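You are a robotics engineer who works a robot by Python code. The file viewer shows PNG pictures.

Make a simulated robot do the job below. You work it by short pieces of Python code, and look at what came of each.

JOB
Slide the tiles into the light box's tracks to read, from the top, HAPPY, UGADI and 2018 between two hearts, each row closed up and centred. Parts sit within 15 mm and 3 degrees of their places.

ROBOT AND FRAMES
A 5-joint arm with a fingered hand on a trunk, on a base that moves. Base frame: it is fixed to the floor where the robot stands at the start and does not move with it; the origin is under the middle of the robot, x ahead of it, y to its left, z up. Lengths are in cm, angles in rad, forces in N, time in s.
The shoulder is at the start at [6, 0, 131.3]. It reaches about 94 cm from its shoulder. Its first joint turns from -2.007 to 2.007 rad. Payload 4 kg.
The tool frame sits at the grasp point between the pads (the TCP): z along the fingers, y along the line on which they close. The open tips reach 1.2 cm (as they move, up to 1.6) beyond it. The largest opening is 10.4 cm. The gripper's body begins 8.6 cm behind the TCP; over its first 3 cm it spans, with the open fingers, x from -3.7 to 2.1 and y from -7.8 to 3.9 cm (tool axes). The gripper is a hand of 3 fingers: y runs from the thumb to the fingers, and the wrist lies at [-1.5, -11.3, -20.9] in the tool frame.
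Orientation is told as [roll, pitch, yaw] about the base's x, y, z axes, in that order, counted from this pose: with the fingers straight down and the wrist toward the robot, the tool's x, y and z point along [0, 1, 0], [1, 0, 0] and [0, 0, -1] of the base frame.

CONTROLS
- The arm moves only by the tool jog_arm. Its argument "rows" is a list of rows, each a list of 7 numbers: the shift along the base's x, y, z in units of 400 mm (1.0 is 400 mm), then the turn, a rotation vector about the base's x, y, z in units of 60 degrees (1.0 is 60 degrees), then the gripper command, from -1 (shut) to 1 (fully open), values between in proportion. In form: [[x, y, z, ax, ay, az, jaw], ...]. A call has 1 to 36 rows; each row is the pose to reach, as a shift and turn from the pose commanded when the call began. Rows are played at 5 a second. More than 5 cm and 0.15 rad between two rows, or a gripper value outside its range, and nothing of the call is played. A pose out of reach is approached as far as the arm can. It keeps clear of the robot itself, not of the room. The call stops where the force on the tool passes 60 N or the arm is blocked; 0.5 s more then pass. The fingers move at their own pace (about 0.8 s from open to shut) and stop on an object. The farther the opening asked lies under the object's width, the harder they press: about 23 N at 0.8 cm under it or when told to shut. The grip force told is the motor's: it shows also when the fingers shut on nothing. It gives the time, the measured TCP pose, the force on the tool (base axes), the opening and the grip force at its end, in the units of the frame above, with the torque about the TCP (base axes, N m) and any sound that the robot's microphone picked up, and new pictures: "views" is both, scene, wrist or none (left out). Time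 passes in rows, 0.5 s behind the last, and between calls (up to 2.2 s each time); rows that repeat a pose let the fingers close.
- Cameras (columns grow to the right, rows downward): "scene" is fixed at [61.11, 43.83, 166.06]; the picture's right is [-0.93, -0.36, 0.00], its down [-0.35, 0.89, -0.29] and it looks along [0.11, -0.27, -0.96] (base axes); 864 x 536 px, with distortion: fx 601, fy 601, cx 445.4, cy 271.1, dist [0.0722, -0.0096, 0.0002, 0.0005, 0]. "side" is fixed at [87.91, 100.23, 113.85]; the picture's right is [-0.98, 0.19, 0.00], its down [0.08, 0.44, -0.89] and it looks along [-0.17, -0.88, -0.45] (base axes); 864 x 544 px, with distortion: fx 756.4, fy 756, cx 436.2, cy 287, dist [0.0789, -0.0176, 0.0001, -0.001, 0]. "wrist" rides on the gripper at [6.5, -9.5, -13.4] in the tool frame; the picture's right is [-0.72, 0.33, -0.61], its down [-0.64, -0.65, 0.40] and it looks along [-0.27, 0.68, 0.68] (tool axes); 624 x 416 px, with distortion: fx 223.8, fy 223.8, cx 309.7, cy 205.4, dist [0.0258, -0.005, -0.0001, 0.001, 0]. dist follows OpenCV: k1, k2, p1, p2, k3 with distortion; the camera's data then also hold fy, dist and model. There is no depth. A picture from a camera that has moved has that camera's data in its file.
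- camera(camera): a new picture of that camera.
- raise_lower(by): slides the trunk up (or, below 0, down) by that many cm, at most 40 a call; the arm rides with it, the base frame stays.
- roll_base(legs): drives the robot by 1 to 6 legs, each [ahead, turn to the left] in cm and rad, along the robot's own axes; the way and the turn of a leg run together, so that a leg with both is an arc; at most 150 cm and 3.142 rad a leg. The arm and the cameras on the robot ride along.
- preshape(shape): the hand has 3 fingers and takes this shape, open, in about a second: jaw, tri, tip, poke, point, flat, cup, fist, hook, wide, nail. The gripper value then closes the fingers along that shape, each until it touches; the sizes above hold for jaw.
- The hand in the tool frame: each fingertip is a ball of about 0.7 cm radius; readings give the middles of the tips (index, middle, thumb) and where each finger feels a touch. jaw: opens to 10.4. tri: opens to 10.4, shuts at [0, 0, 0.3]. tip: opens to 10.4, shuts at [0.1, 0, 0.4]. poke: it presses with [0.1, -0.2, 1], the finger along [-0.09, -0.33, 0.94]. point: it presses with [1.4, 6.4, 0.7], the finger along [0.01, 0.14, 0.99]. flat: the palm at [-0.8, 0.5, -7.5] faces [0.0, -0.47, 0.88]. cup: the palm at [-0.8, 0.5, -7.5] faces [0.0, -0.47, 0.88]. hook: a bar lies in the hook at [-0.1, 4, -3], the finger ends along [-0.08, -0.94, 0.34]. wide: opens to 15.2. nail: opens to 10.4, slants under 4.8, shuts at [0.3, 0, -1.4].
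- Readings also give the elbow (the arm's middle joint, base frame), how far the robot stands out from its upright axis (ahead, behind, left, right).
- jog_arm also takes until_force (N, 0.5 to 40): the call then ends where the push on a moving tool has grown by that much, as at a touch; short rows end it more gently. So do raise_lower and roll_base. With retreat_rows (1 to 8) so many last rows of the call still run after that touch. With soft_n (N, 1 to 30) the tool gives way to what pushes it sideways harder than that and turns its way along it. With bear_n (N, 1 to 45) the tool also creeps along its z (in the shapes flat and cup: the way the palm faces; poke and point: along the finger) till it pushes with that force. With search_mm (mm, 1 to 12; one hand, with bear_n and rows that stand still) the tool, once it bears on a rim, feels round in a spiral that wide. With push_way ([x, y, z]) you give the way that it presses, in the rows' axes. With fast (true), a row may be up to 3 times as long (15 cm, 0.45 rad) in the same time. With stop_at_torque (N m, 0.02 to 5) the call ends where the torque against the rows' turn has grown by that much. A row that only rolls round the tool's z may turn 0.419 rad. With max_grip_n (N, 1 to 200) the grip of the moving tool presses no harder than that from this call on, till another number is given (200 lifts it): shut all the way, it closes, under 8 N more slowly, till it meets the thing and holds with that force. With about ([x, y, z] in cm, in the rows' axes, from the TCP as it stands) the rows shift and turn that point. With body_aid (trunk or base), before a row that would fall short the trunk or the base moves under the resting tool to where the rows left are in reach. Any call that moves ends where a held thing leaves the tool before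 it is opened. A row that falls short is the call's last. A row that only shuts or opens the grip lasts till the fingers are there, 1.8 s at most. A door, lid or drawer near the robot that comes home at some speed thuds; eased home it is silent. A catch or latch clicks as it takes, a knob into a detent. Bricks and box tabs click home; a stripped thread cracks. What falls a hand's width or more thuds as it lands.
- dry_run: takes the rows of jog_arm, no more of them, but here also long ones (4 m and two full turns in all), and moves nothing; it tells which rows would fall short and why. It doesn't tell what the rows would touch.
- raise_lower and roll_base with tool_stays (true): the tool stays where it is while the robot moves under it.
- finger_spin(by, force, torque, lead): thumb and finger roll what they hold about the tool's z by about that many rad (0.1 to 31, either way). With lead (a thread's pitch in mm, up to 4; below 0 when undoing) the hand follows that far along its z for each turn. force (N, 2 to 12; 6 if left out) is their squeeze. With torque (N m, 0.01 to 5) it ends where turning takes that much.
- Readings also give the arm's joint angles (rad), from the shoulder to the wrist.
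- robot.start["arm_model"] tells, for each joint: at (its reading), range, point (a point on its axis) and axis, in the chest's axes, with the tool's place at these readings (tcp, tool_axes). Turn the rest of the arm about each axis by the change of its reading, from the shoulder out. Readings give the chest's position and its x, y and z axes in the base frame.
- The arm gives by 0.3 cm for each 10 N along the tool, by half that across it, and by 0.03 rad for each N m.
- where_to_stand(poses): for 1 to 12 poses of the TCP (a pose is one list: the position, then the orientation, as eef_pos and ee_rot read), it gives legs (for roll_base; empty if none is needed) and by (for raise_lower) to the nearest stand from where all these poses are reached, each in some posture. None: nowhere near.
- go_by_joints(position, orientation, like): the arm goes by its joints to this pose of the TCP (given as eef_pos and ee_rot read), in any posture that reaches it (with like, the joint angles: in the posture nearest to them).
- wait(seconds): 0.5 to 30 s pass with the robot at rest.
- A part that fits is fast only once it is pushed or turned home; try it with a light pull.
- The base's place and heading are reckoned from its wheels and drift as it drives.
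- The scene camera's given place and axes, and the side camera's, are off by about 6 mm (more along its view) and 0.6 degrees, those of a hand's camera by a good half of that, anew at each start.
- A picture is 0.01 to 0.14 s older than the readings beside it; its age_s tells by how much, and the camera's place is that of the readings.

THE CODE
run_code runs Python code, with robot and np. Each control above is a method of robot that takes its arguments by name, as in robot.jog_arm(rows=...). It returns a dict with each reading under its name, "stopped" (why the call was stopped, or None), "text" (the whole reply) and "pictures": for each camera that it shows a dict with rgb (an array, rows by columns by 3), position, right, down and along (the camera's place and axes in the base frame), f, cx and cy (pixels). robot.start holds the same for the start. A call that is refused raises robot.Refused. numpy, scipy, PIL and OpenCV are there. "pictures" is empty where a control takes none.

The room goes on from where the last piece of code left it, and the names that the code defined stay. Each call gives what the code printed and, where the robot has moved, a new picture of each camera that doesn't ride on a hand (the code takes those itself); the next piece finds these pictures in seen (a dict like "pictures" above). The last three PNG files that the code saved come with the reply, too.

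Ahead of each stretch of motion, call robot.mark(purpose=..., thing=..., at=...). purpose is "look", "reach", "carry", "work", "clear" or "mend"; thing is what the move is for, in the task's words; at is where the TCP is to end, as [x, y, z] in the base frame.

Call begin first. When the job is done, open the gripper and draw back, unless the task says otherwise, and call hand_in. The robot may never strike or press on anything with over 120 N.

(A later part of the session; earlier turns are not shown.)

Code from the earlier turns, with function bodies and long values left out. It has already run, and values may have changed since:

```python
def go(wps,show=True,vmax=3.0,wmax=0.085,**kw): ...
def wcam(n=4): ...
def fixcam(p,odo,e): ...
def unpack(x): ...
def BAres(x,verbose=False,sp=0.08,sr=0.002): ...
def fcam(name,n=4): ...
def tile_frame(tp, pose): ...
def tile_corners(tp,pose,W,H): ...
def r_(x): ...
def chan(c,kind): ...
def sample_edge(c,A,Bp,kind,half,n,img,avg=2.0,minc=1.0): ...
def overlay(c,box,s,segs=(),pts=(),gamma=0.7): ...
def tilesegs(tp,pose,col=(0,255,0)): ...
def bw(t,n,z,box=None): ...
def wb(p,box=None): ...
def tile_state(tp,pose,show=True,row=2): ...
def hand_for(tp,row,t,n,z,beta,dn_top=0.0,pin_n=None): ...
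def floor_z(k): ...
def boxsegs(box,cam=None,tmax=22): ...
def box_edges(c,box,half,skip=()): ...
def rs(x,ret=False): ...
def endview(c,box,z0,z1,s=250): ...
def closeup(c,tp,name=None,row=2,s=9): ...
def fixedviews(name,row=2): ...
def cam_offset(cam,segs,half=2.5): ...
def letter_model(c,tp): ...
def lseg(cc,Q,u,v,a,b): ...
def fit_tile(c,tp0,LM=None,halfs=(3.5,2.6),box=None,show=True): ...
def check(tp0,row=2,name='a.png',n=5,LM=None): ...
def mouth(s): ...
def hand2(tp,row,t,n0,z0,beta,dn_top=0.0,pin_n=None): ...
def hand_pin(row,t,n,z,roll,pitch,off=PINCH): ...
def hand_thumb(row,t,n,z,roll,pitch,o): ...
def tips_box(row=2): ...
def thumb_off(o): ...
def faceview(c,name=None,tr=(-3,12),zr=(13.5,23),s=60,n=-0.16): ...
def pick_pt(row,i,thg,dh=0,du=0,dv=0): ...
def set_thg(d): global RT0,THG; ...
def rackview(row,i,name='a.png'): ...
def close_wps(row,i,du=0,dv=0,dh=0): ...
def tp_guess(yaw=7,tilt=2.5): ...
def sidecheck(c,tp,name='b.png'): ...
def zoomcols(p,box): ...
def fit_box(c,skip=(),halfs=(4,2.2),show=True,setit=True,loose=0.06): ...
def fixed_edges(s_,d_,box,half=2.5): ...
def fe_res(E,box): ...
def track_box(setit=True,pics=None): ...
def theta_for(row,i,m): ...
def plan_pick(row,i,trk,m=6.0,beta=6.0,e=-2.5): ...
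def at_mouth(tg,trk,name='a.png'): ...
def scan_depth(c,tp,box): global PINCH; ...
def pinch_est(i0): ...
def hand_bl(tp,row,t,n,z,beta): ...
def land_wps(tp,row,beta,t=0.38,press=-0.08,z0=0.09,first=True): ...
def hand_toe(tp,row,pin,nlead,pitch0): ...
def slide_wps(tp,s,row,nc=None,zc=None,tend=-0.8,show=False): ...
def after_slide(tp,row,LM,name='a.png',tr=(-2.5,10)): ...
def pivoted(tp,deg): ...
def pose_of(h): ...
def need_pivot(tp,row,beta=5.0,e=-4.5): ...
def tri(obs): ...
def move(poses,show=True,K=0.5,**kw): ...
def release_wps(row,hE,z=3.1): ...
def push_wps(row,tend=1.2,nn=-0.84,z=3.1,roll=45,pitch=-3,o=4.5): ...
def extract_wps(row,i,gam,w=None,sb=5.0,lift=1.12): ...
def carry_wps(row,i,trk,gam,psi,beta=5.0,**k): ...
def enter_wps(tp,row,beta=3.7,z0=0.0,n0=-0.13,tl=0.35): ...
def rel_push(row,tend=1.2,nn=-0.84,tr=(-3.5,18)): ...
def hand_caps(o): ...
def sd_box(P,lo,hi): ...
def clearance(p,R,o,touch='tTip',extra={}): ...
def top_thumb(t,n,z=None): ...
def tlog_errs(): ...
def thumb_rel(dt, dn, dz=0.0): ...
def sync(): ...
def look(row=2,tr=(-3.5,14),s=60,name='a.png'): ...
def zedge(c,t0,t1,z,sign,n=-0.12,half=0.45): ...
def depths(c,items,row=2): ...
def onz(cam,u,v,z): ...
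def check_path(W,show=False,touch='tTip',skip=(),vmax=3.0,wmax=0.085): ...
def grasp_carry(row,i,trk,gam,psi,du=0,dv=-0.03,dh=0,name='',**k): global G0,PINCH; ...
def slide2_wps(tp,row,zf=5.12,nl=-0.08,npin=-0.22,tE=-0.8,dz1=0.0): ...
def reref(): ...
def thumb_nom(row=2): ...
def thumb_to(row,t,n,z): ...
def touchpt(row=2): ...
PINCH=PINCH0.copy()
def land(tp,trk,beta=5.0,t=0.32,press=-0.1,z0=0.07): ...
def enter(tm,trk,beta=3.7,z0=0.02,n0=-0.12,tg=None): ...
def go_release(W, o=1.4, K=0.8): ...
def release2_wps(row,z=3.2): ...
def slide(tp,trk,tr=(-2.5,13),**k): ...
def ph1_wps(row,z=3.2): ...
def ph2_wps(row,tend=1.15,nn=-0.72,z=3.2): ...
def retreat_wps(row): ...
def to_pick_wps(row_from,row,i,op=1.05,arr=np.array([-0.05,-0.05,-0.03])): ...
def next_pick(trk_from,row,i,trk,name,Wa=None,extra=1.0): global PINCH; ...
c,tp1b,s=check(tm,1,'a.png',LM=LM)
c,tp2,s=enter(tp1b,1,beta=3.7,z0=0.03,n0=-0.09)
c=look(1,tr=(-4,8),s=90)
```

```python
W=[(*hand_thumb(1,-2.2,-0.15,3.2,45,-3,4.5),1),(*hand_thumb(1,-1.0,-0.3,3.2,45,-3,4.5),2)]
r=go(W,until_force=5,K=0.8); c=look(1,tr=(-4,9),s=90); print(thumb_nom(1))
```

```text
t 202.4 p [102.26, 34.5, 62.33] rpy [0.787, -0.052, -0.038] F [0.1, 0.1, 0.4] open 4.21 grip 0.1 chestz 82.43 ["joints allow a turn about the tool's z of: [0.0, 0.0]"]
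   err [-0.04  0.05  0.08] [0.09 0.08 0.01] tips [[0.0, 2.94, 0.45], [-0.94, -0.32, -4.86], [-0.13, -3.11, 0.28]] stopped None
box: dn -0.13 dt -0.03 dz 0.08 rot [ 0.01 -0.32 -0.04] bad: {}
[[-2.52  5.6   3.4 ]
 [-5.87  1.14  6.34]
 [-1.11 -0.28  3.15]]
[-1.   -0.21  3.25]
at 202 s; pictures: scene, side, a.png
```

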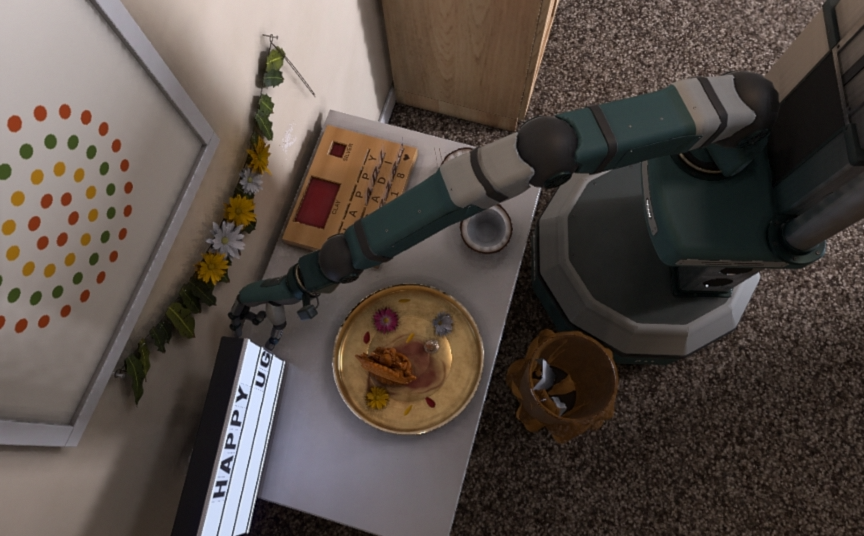

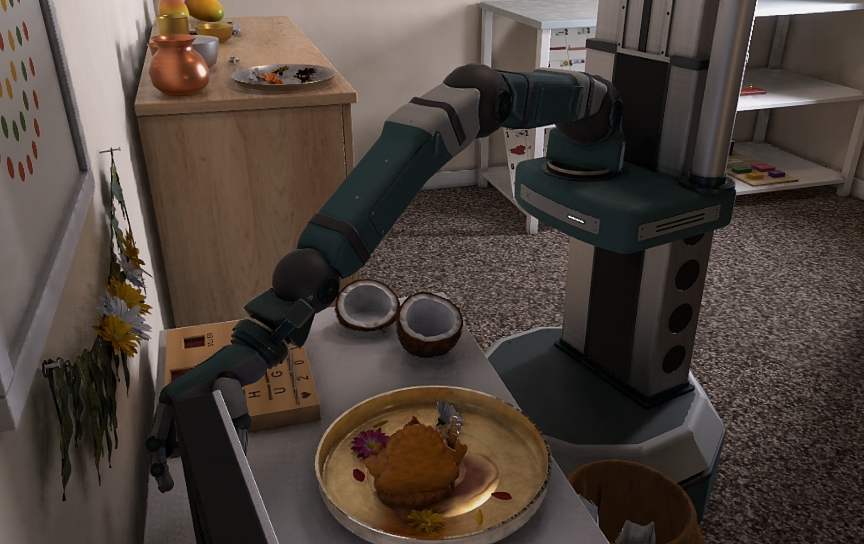

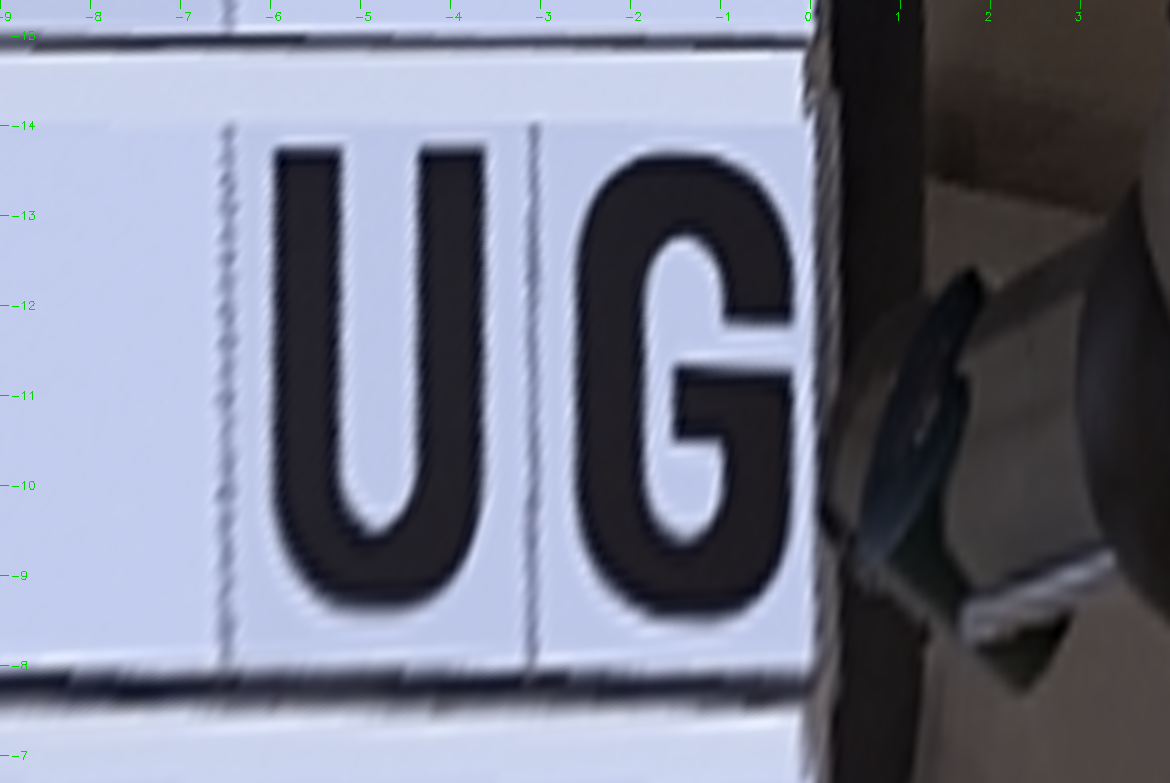

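```python
W=[(*hand_thumb(1,-0.8,-0.5,3.2,45,-3,4.5),1)]+ph2_wps(1)[0:]
W[1]=(*hand_thumb(1,-0.5,-0.68,3.2,45,-3,4.5),1)
r=go(W,until_force=5,K=0.8); c=look(1,tr=(-4,10),s=80); print(thumb_nom(1),touchpt(1)); track_box(False);
```

```text
t 204.2 p [101.33, 36.65, 62.4] rpy [0.785, -0.051, -0.013] F [0.5, -0.9, -0.3] open 4.29 grip 0.0 chestz 82.43 ['touch: [-, -, [0.09, -2.4, 0.62]]', "joints allow a turn about the tool's z of: [0.0, 0.0]"]
   err [0.04 0.09 0.14] [ 0.01  0.05 -0.01] tips [[0.0, 2.94, 0.45], [-0.94, -0.32, -4.86], [-0.02, -3.1, 0.35]] stopped None
box: dn -0.08 dt 0.01 dz 0.14 rot [-0.   -0.36 -0.1 ] bad: {}
[[-0.18  5.14  3.43]
 [-3.64  0.78  6.37]
 [ 1.2  -0.73  3.21]]
[ 1.19 -0.71  3.28] [array([1.29, 0.01, 3.13])]
box moved: n 0.533 t 1.697 yaw 0.65 {}
at 204 s; pictures: scene, side, a.png
```

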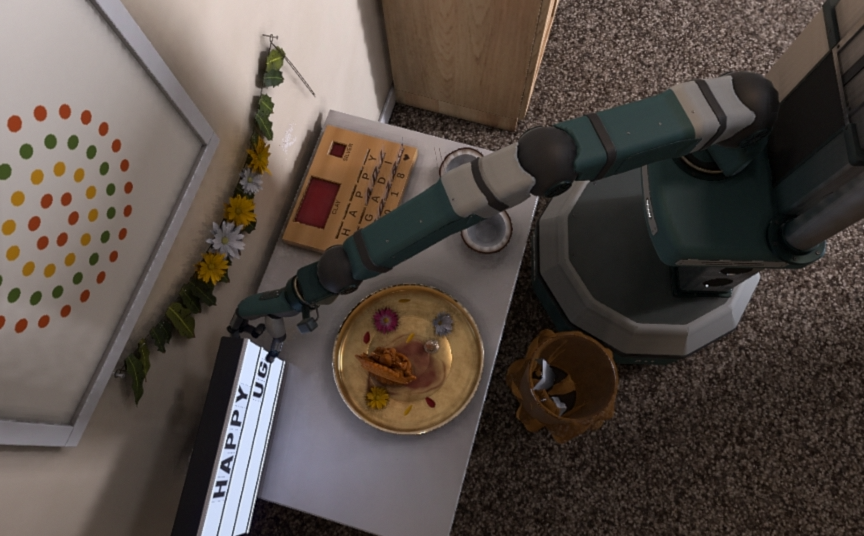

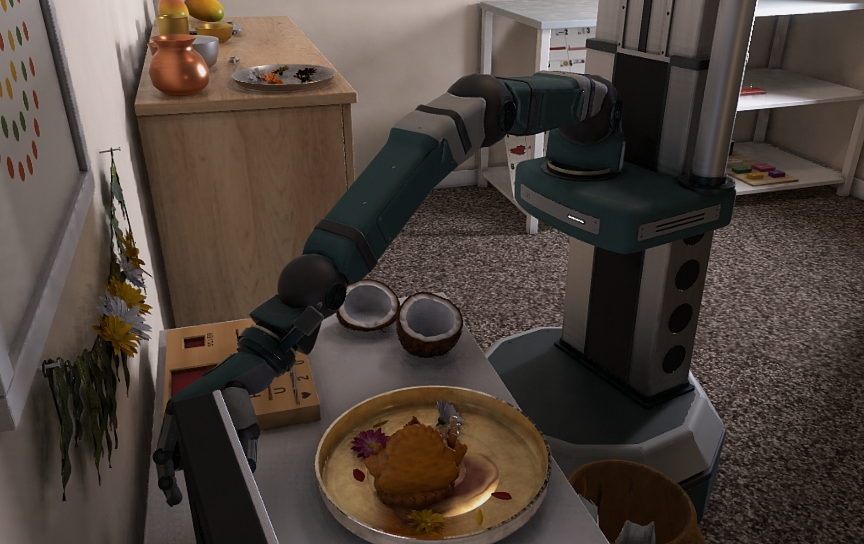

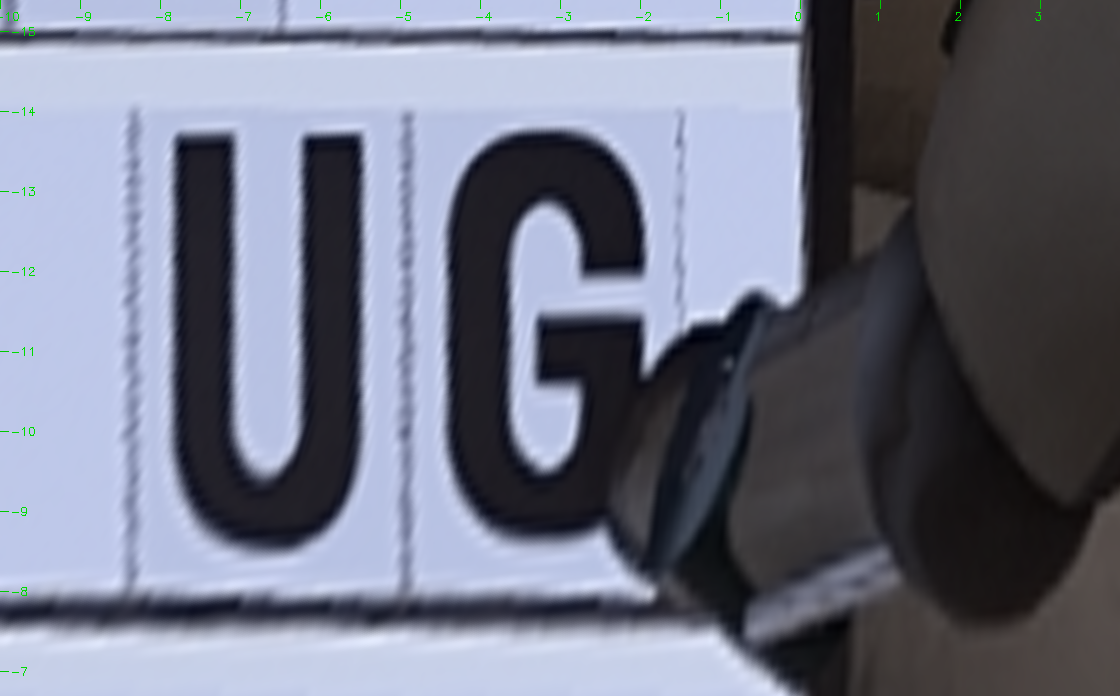

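```python
gam,psi=next_pick(1,1,2,1,'tile A')
```

```text
theta 15.5 gamma 15.8
least clearances [(('iTip', 'body'), (0.25, 0)), (('iMid', 'body'), (1.12, 0)), (('tTip', 'body'), (1.15, 0)), (('tMid', 'body'), (1.55, 0)), (('tMid', 'rail2'), (1.77, 0))]
t 208.9 p [96.34, -1.84, 57.2] rpy [0.274, -0.01, -0.036] F [-0.2, -0.3, -0.6] open 1.23 grip 0.1 chestz 82.43 ["joints allow a turn about the tool's z of: [0.0, 0.0]"]
   err [-0.05 -0.06 -0.15] [ 0.25 -0.59 -0.12] tips [[0.15, 1.19, 0.33], [-0.87, -0.34, -4.73], [0.05, -1.39, 0.34]] stopped None
pinch in rack [1.08 4.72 3.43] slot ('A', 0.0, 4.72) misalign 6.3
box moved: n 0.533 t 1.692 yaw 0.65 {}
at 209 s; pictures: scene, side, a.png
```

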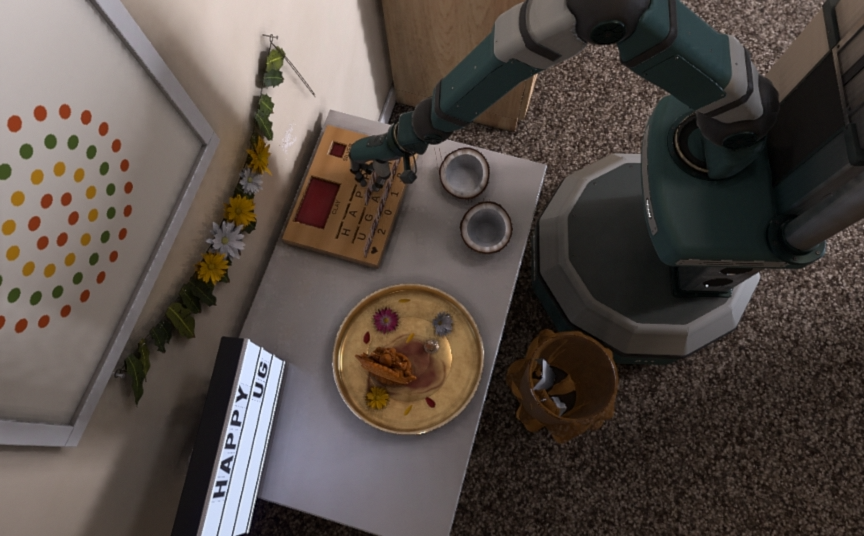

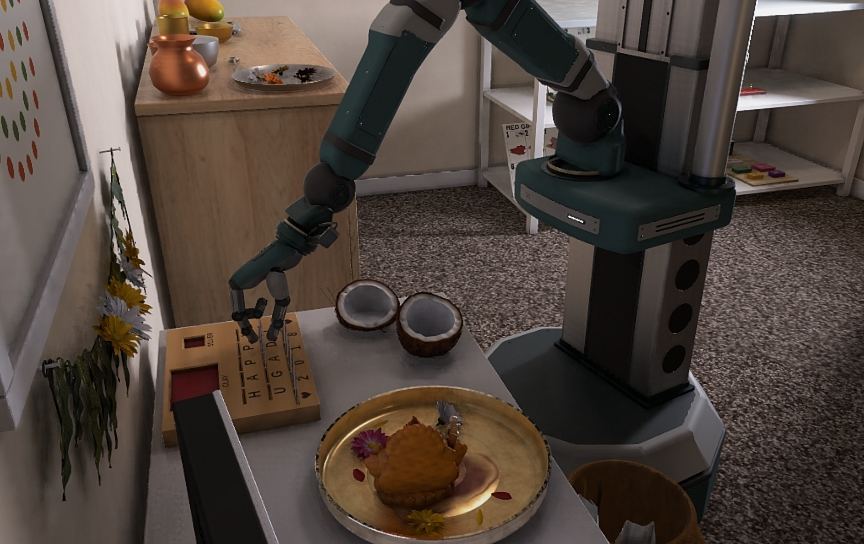

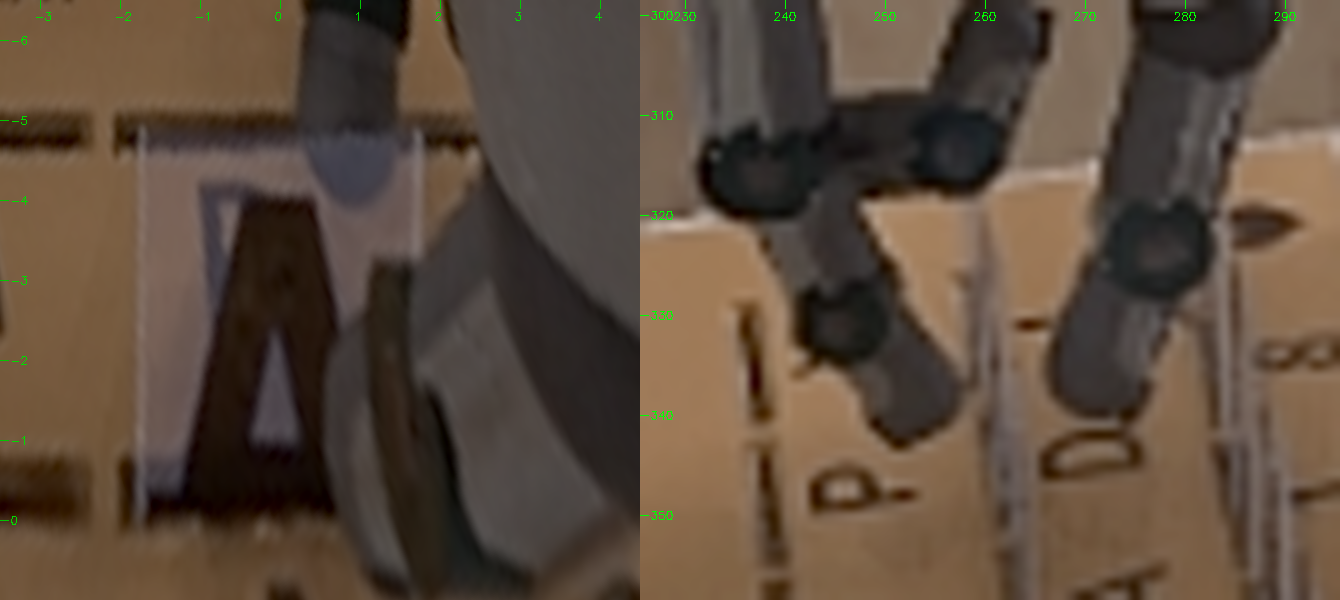

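```python
c,tp,tg=grasp_carry(1,2,1,gam,psi,dv=0.0,dh=0.05,name='tile A',sb=6.0)
```

```text
t 210.6 p [96.29, -1.98, 57.27] rpy [0.272, -0.002, -0.035] F [0.1, 0.3, -0.7] open 0.0 grip 3.4 chestz 82.43 ['mean force: [0.44, 0.18, 0.33]', 'touch: [[0.04, -0.23, 0.36], -, [0.12, -0.34, 0.28]]', "joints allow a turn about the tool's z of: [0.0, 0.0]"]
   err [ 0.01 -0.08 -0.06] [ 0.12 -0.11 -0.07] tips [[0.15, 0.32, 0.39], [-0.96, -0.32, -5.3], [-0.04, -0.88, 0.38]] stopped None
pinch in rack [1.15 4.72 3.54] slot ('A', 0.0, 4.72) misalign 6.2
PINCH [ 0.09 -0.27  0.34]
extract: w 2.74 sideways -1.85
least clearances [(('iProx', 'flowers'), (3.12, 21)), (('palm', 'flowers'), (3.39, 21)), (('iTip', 'body'), (3.59, 21)), (('mProx', 'flowers'), (3.62, 21)), (('tTip', 'rail2'), (3.75, 21))]
t 215.6 p [99.56, 31.72, 64.01] rpy [0.647, -0.005, 0.017] F [-0.2, 1.0, -0.5] open 0.0 grip 2.9 chestz 82.43 ['touch: [[0.17, -0.23, 0.5], -, [0.15, -0.35, 0.3]]', "joints allow a turn about the tool's z of: [0.0, 0.0]"]
   err [-0.01  0.26  0.03] [-0.36  0.33  0.24] tips [[0.15, 0.32, 0.39], [-0.96, -0.32, -5.3], [-0.02, -0.79, 0.29]] stopped None
PINCH [ 0.12 -0.26  0.36]
box: dn 0.03 dt 0.01 dz -0.01 rot [ 0.01 -0.19 -0.04] bad: {}
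tile: in-plane -15.8 tilt -1.3 yaw 7.1 | pinch 0.74 from right, 1.67 from top | mad 0.09 out 0 n [9, 5, 8, 8] 0
  BL [-0.8  -0.31  0.56] TL [-1.4  -0.83  7.13] pinch [-3.86 -0.97  5.21] beta 5.2 toe-out -5.8
beta 3.5 toe-out -5.9 [34.54  3.59]
beta 5 toe-out -7.2 [36.05  3.76]
at 216 s; pictures: scene, side, b.png, a.png
```

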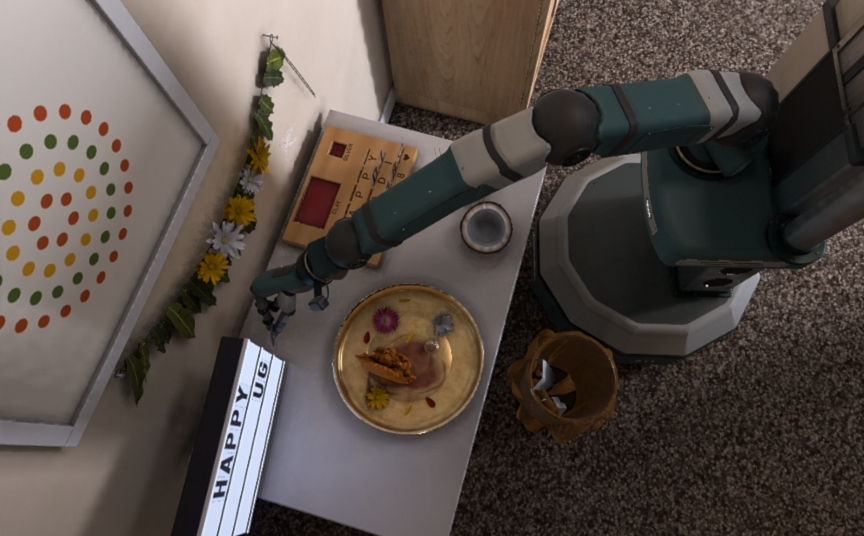

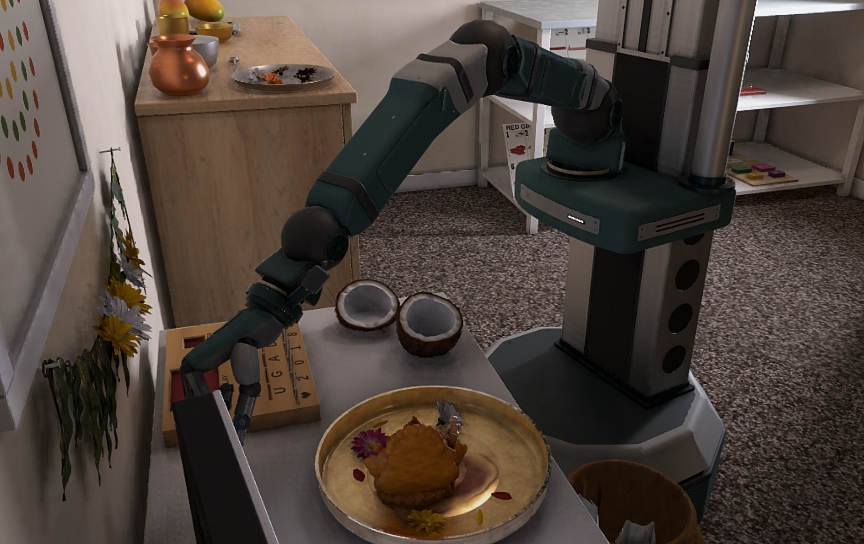

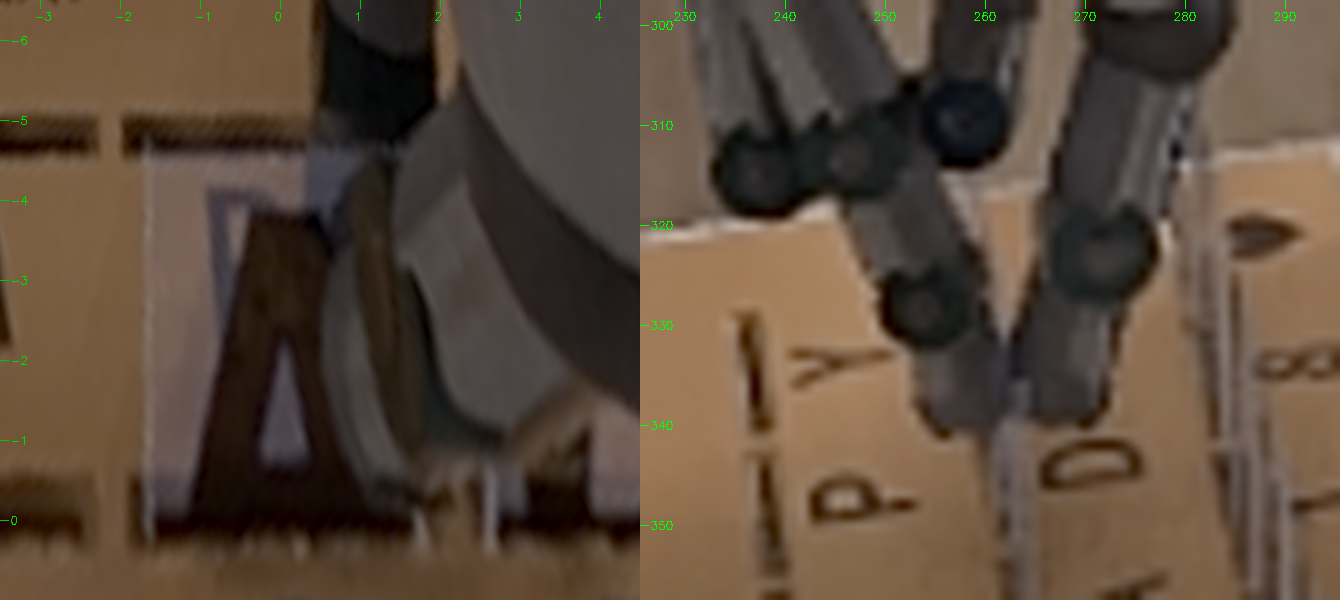

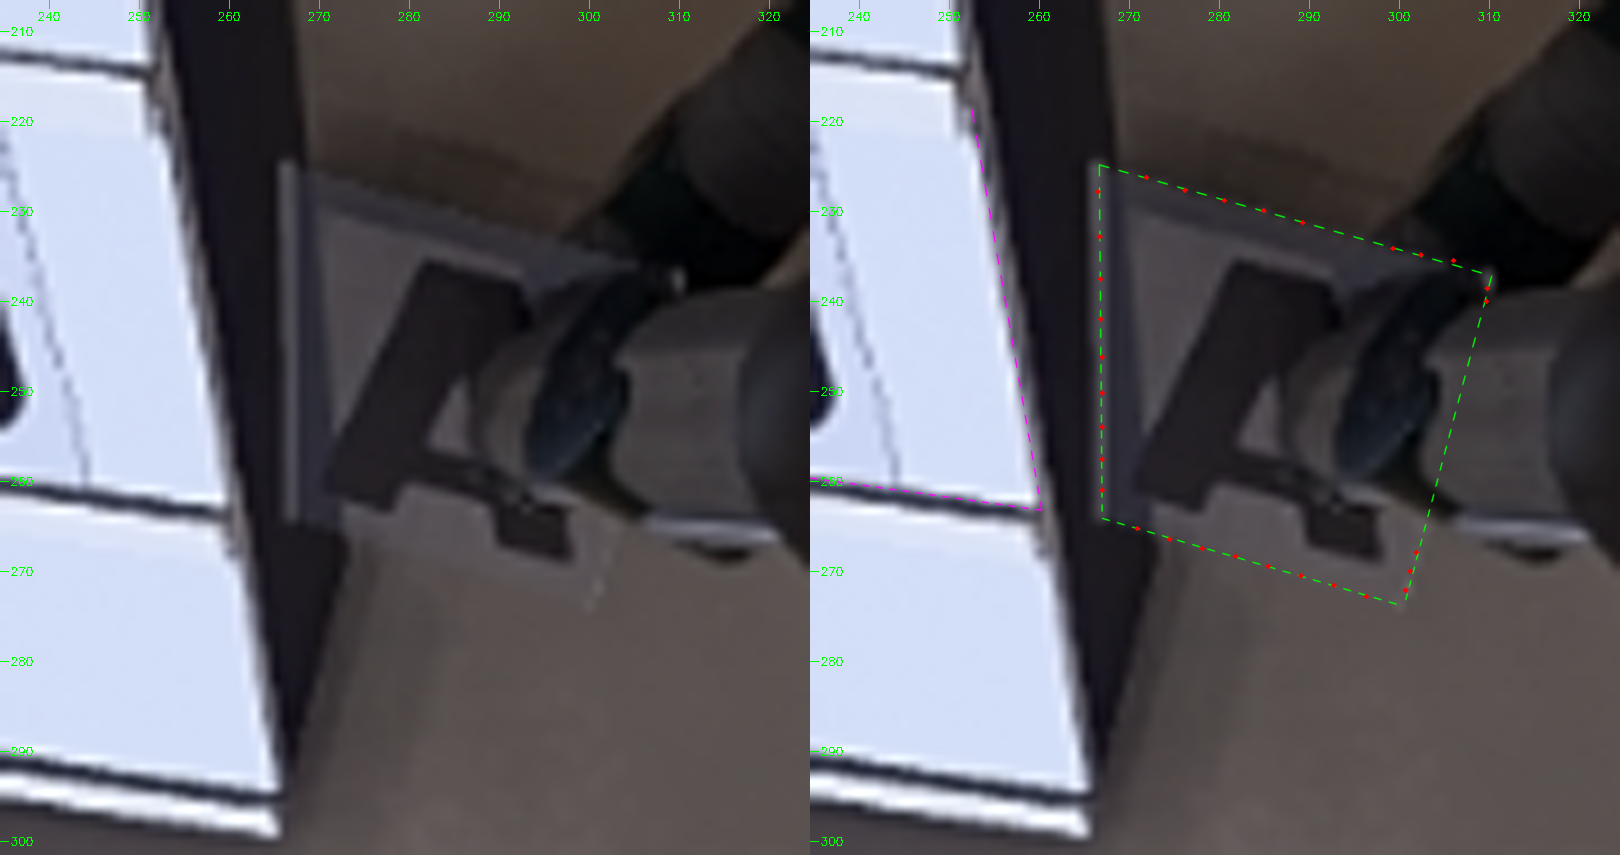

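```python
LM=letter_model(c,tp); print(len(LM))
c,tp1,s=land(tp,1,beta=4.3,t=0.27,press=-0.06,z0=0.07)
```

```text
27
t 217.4 p [99.85, 32.92, 63.55] rpy [0.621, 0.068, 0.004] F [-0.2, 0.0, 0.6] open 0.0 grip 3.1 chestz 82.43 ['touch: [[0.22, -0.07, 0.45], -, [0.07, -0.29, 0.31]]', "joints allow a turn about the tool's z of: [0.0, 0.0]"]
   err [-0.05 -0.05 -0.08] [ 0.26  0.13 -0.18] tips [[0.15, 0.32, 0.39], [-0.96, -0.32, -5.3], [-0.02, -0.79, 0.29]] stopped None
box: dn 0.00 dt 0.01 dz -0.02 rot [ 0.01 -0.1  -0.  ] bad: {}
tile: in-plane -21.4 tilt 0.5 yaw 9.0 | pinch 0.73 from right, 1.68 from top | mad 0.08 out 3 n [0, 5, 8, 7] 27
  BL [-0.14 -0.29 -0.23] TL [-0.04 -0.14  6.39] pinch [-2.7  -0.38  4.76] beta -0.9 toe-out -4.5
(array([ 0.  , -0.28, -0.23]), array([ 0.  , -0.13,  6.39]))
at 217 s; pictures: scene, side, a.png
```

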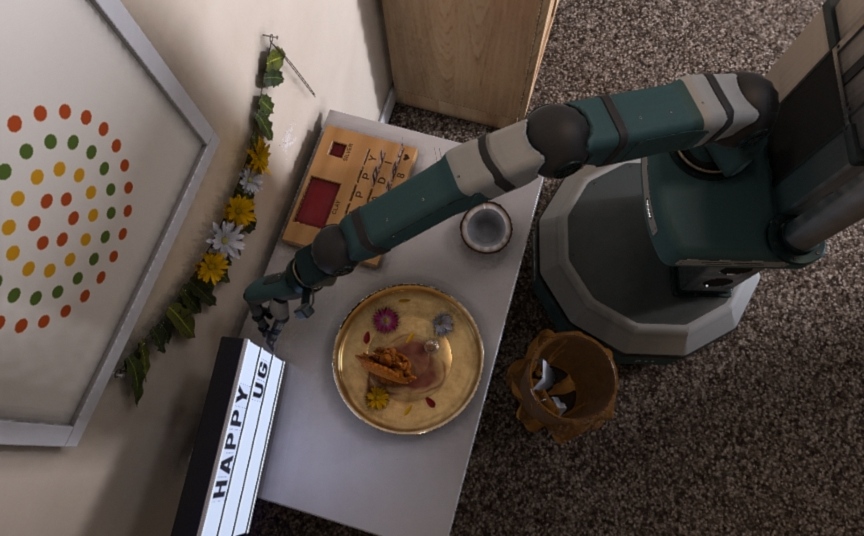

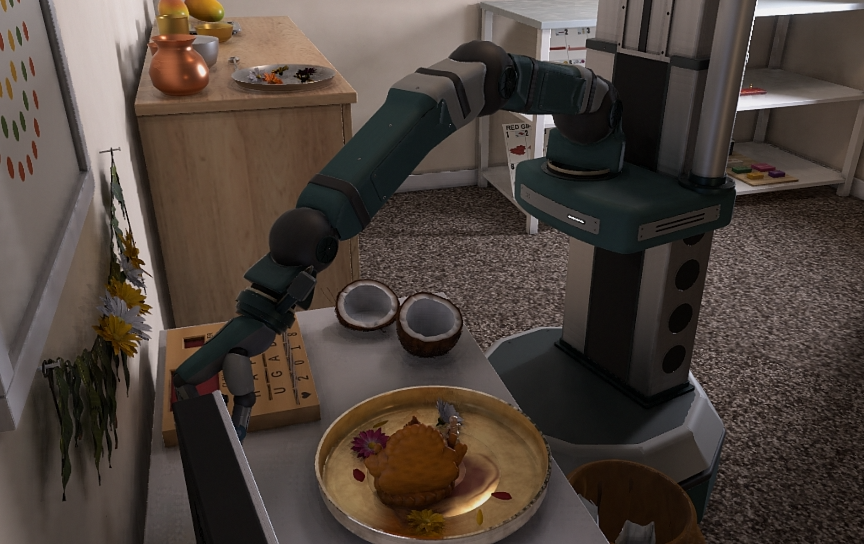

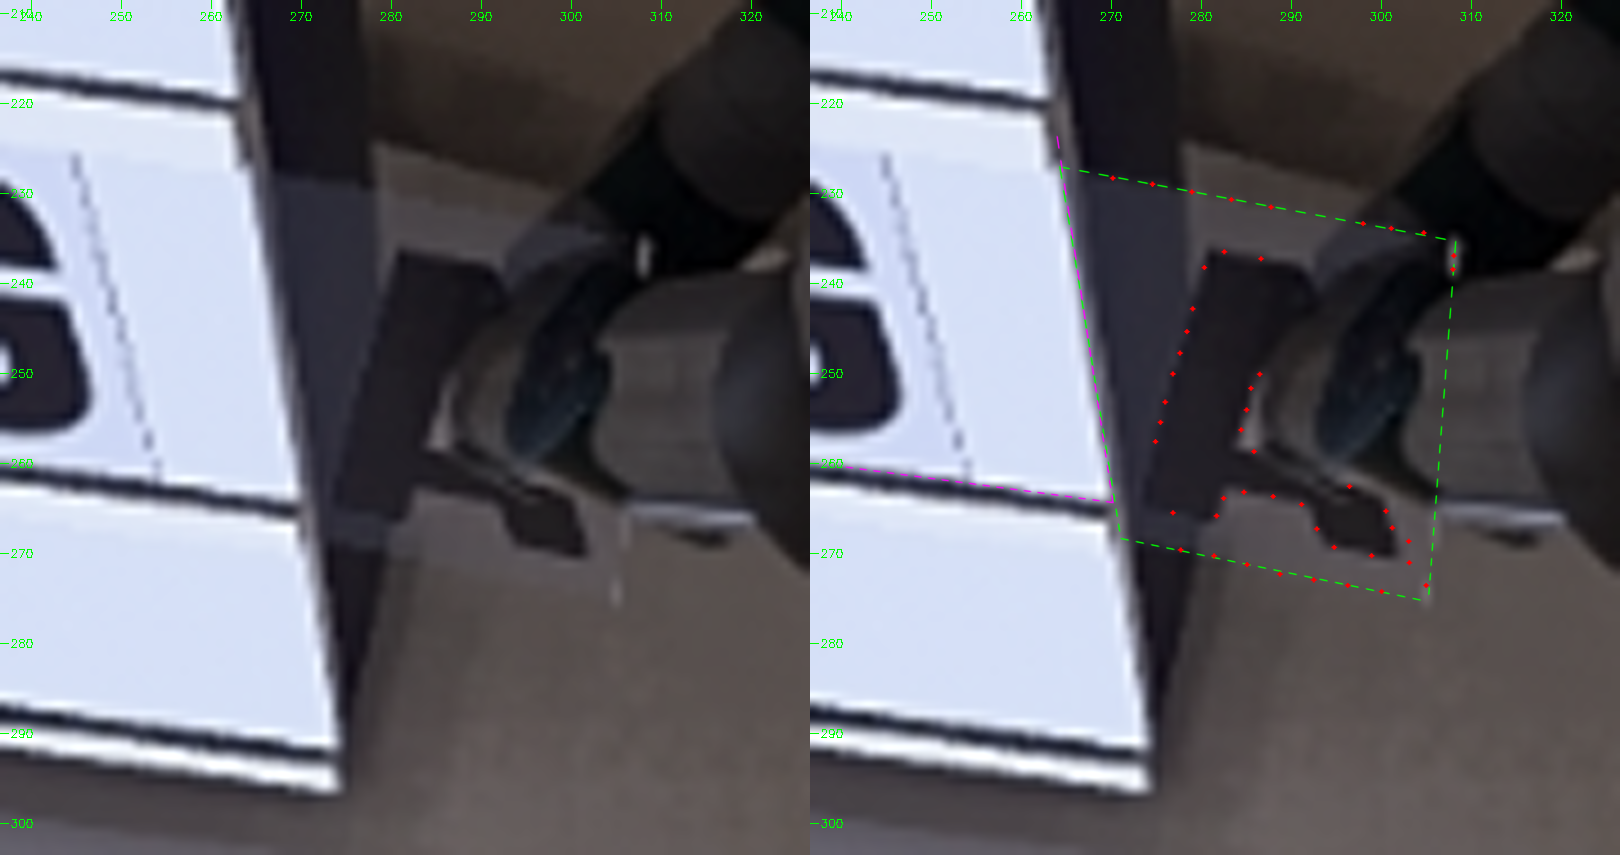

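```python
tq=tp.copy(); tq=0.7*tp+0.3*tp1; sync()
robot.mark(purpose='mend',thing='tile A',at=list(map(float,hand2(tq,1,0.3,-0.06,0.07,4.3,0.02)[0])))
W=[(*hand2(tq,1,-0.25,-0.3,0.15,4.3,0.02),-1,1),(*hand2(tq,1,-0.35,-0.35,0.65,4.6,0.02),-1,2)]
r=go(W,K=0.8)
c=wcam(6); fit_box(c); tp=fit_tile(c,tq,LM,halfs=(4.5,3.5,2.6)); s=tile_state(tp,c['pose'],row=1); closeup(c,tp,'a.png',1); track_box(False);
```

```text
t 218.5 p [99.52, 32.11, 64.18] rpy [0.649, 0.061, -0.015] F [-1.4, 0.6, -0.9] open 0.0 grip 3.1 chestz 82.43 ['touch: [[0.12, -0.16, 0.4], -, [0.13, -0.32, 0.25]]', "joints allow a turn about the tool's z of: [0.0, 0.0]"]
   err [-0.   -0.09  0.03] [-0.22 -0.21  0.33] tips [[0.15, 0.32, 0.39], [-0.96, -0.32, -5.3], [-0.02, -0.79, 0.29]] stopped None
box: dn -0.08 dt 0.02 dz 0.01 rot [ 0.01 -0.16  0.05] bad: {}
tile: in-plane -16.5 tilt 0.8 yaw 9.1 | pinch 0.75 from right, 1.72 from top | mad 0.08 out 3 n [7, 5, 8, 8] 27
  BL [-0.37 -0.52  0.71] TL [-1.   -0.47  7.3 ] pinch [-3.45 -0.74  5.34] beta 5.4 toe-out -5.6
box moved: n 0.533 t 1.710 yaw 0.65 {}
at 218 s; pictures: scene, side, a.png
```

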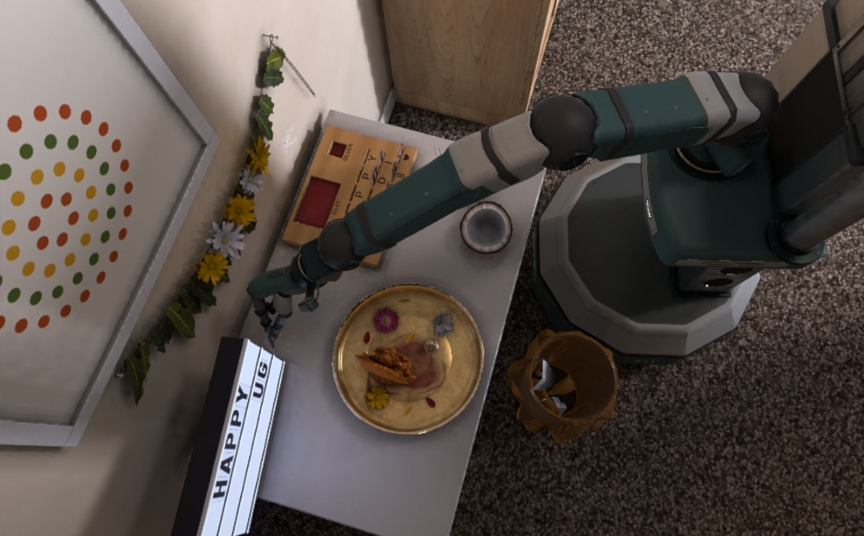

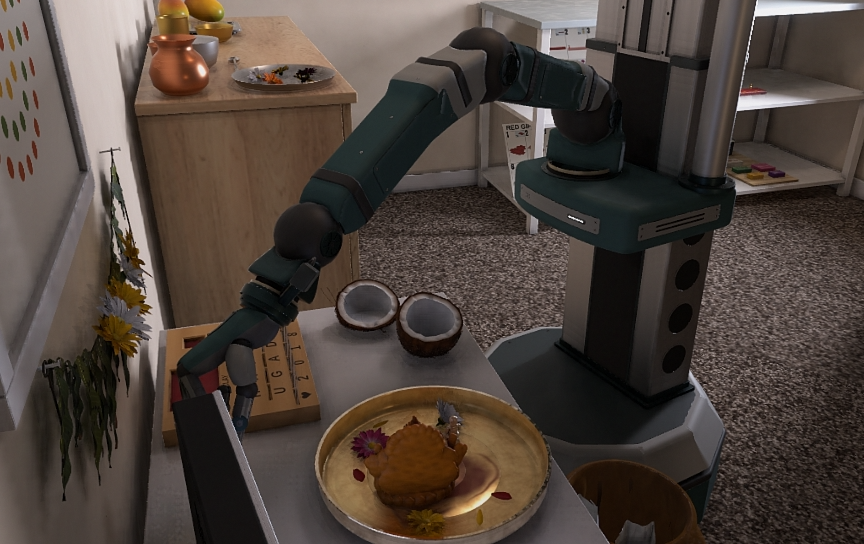

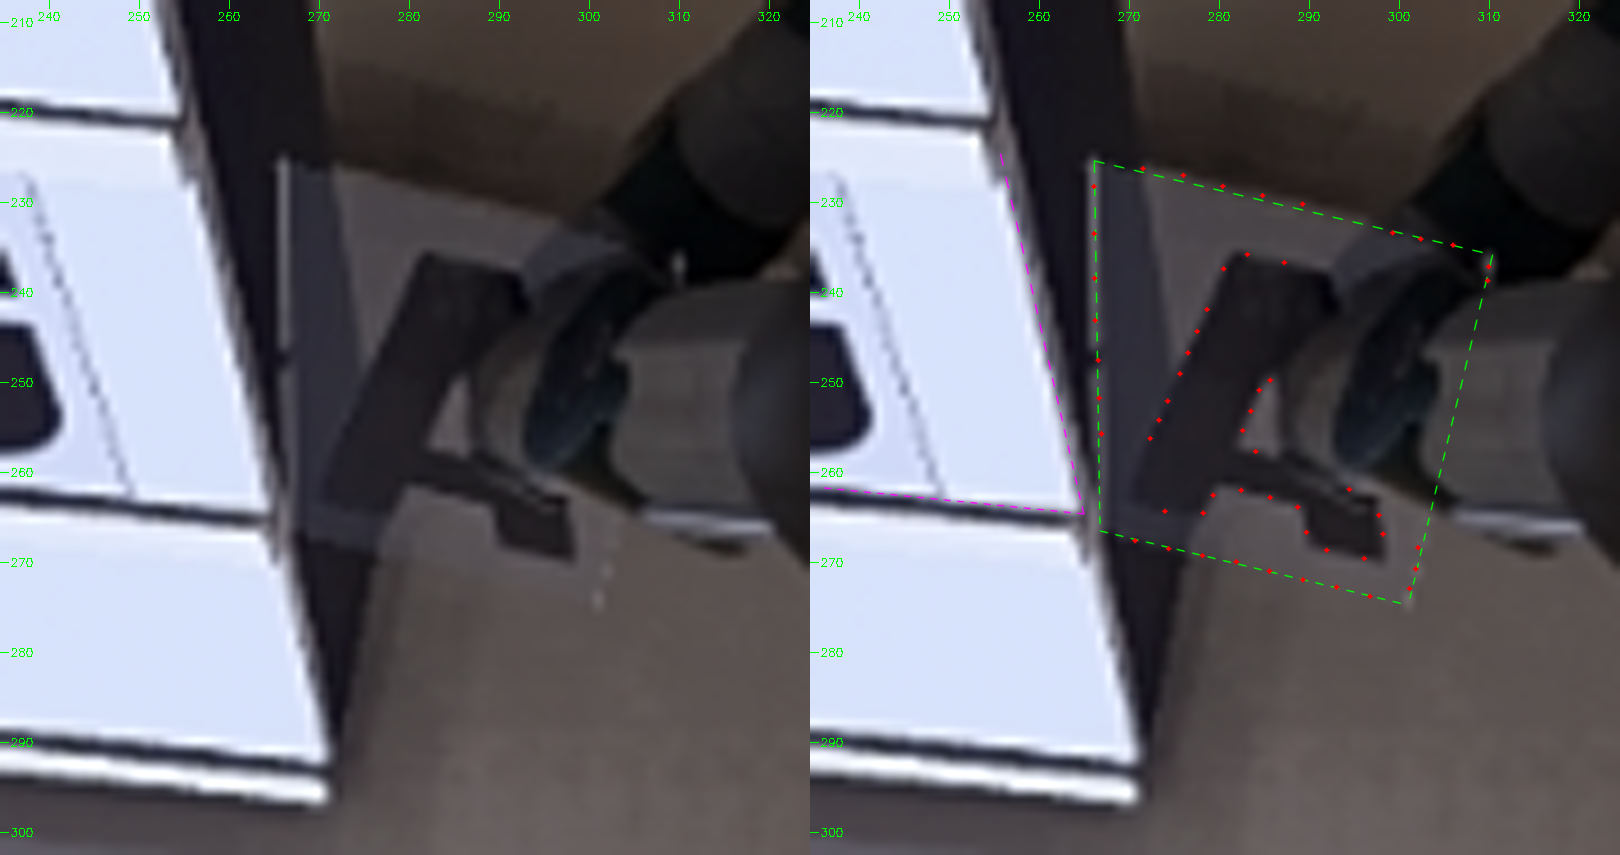

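```python
def land_wps(tp,row,beta,t=0.35,press=-0.06,z0=0.07,first=True,zi=0.64):
    W=[(*hand2(tp,row,-0.3,-0.36,zi+0.03,beta,0.02),-1,2)] if first else []
    return W+[(*hand2(tp,row,t-0.03,-0.3,zi,beta,0.02),-1,1 if first else 2),(*hand2(tp,row,t,press,zi-0.06,beta,0.02),-1,1),(*hand2(tp,row,t,press,0.48,beta,0.02),-1,1),(*hand2(tp,row,t+0.03,press,z0,beta,0.02),-1,2)]
robot.mark(purpose='carry',thing='tile A',at=list(map(float,hand_pin(1,-0.8,-0.2,5.0,0.62,0.02,PINCH)[0])))
r=go(land_wps(tp,1,4.9,t=0.34,first=False),until_force=4,K=0.8)
c,tp1,s=check(tp,1,'a.png',LM=LM); print(mouth(s))
```

```text
t 220.1 p [99.91, 32.92, 63.7] rpy [0.641, 0.047, 0.0] F [0.4, -0.7, -0.3] open 0.0 grip 2.9 chestz 82.43 ['touch: [[0.1, -0.17, 0.37], -, [0.11, -0.33, 0.44]]', "joints allow a turn about the tool's z of: [0.0, 0.0]"]
   err [ 0.07 -0.04  0.13] [-0.09  0.11 -0.03] tips [[0.15, 0.32, 0.39], [-0.96, -0.32, -5.3], [-0.02, -0.79, 0.29]] stopped None
box: dn -0.04 dt -0.06 dz 0.01 rot [-0.   -0.14 -0.07] bad: {}
tile: in-plane -15.9 tilt 1.7 yaw 11.3 | pinch 0.74 from right, 1.70 from top | mad 0.08 out 3 n [0, 5, 8, 6] 25
  BL [ 0.45 -0.14  0.24] TL [-0.18 -0.13  6.83] pinch [-2.65 -0.23  4.89] beta 5.4 toe-out -2.1
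(array([ 0.  , -0.16,  0.2 ]), array([ 0.  , -0.13,  6.85]))
at 220 s; pictures: scene, side, a.png
```

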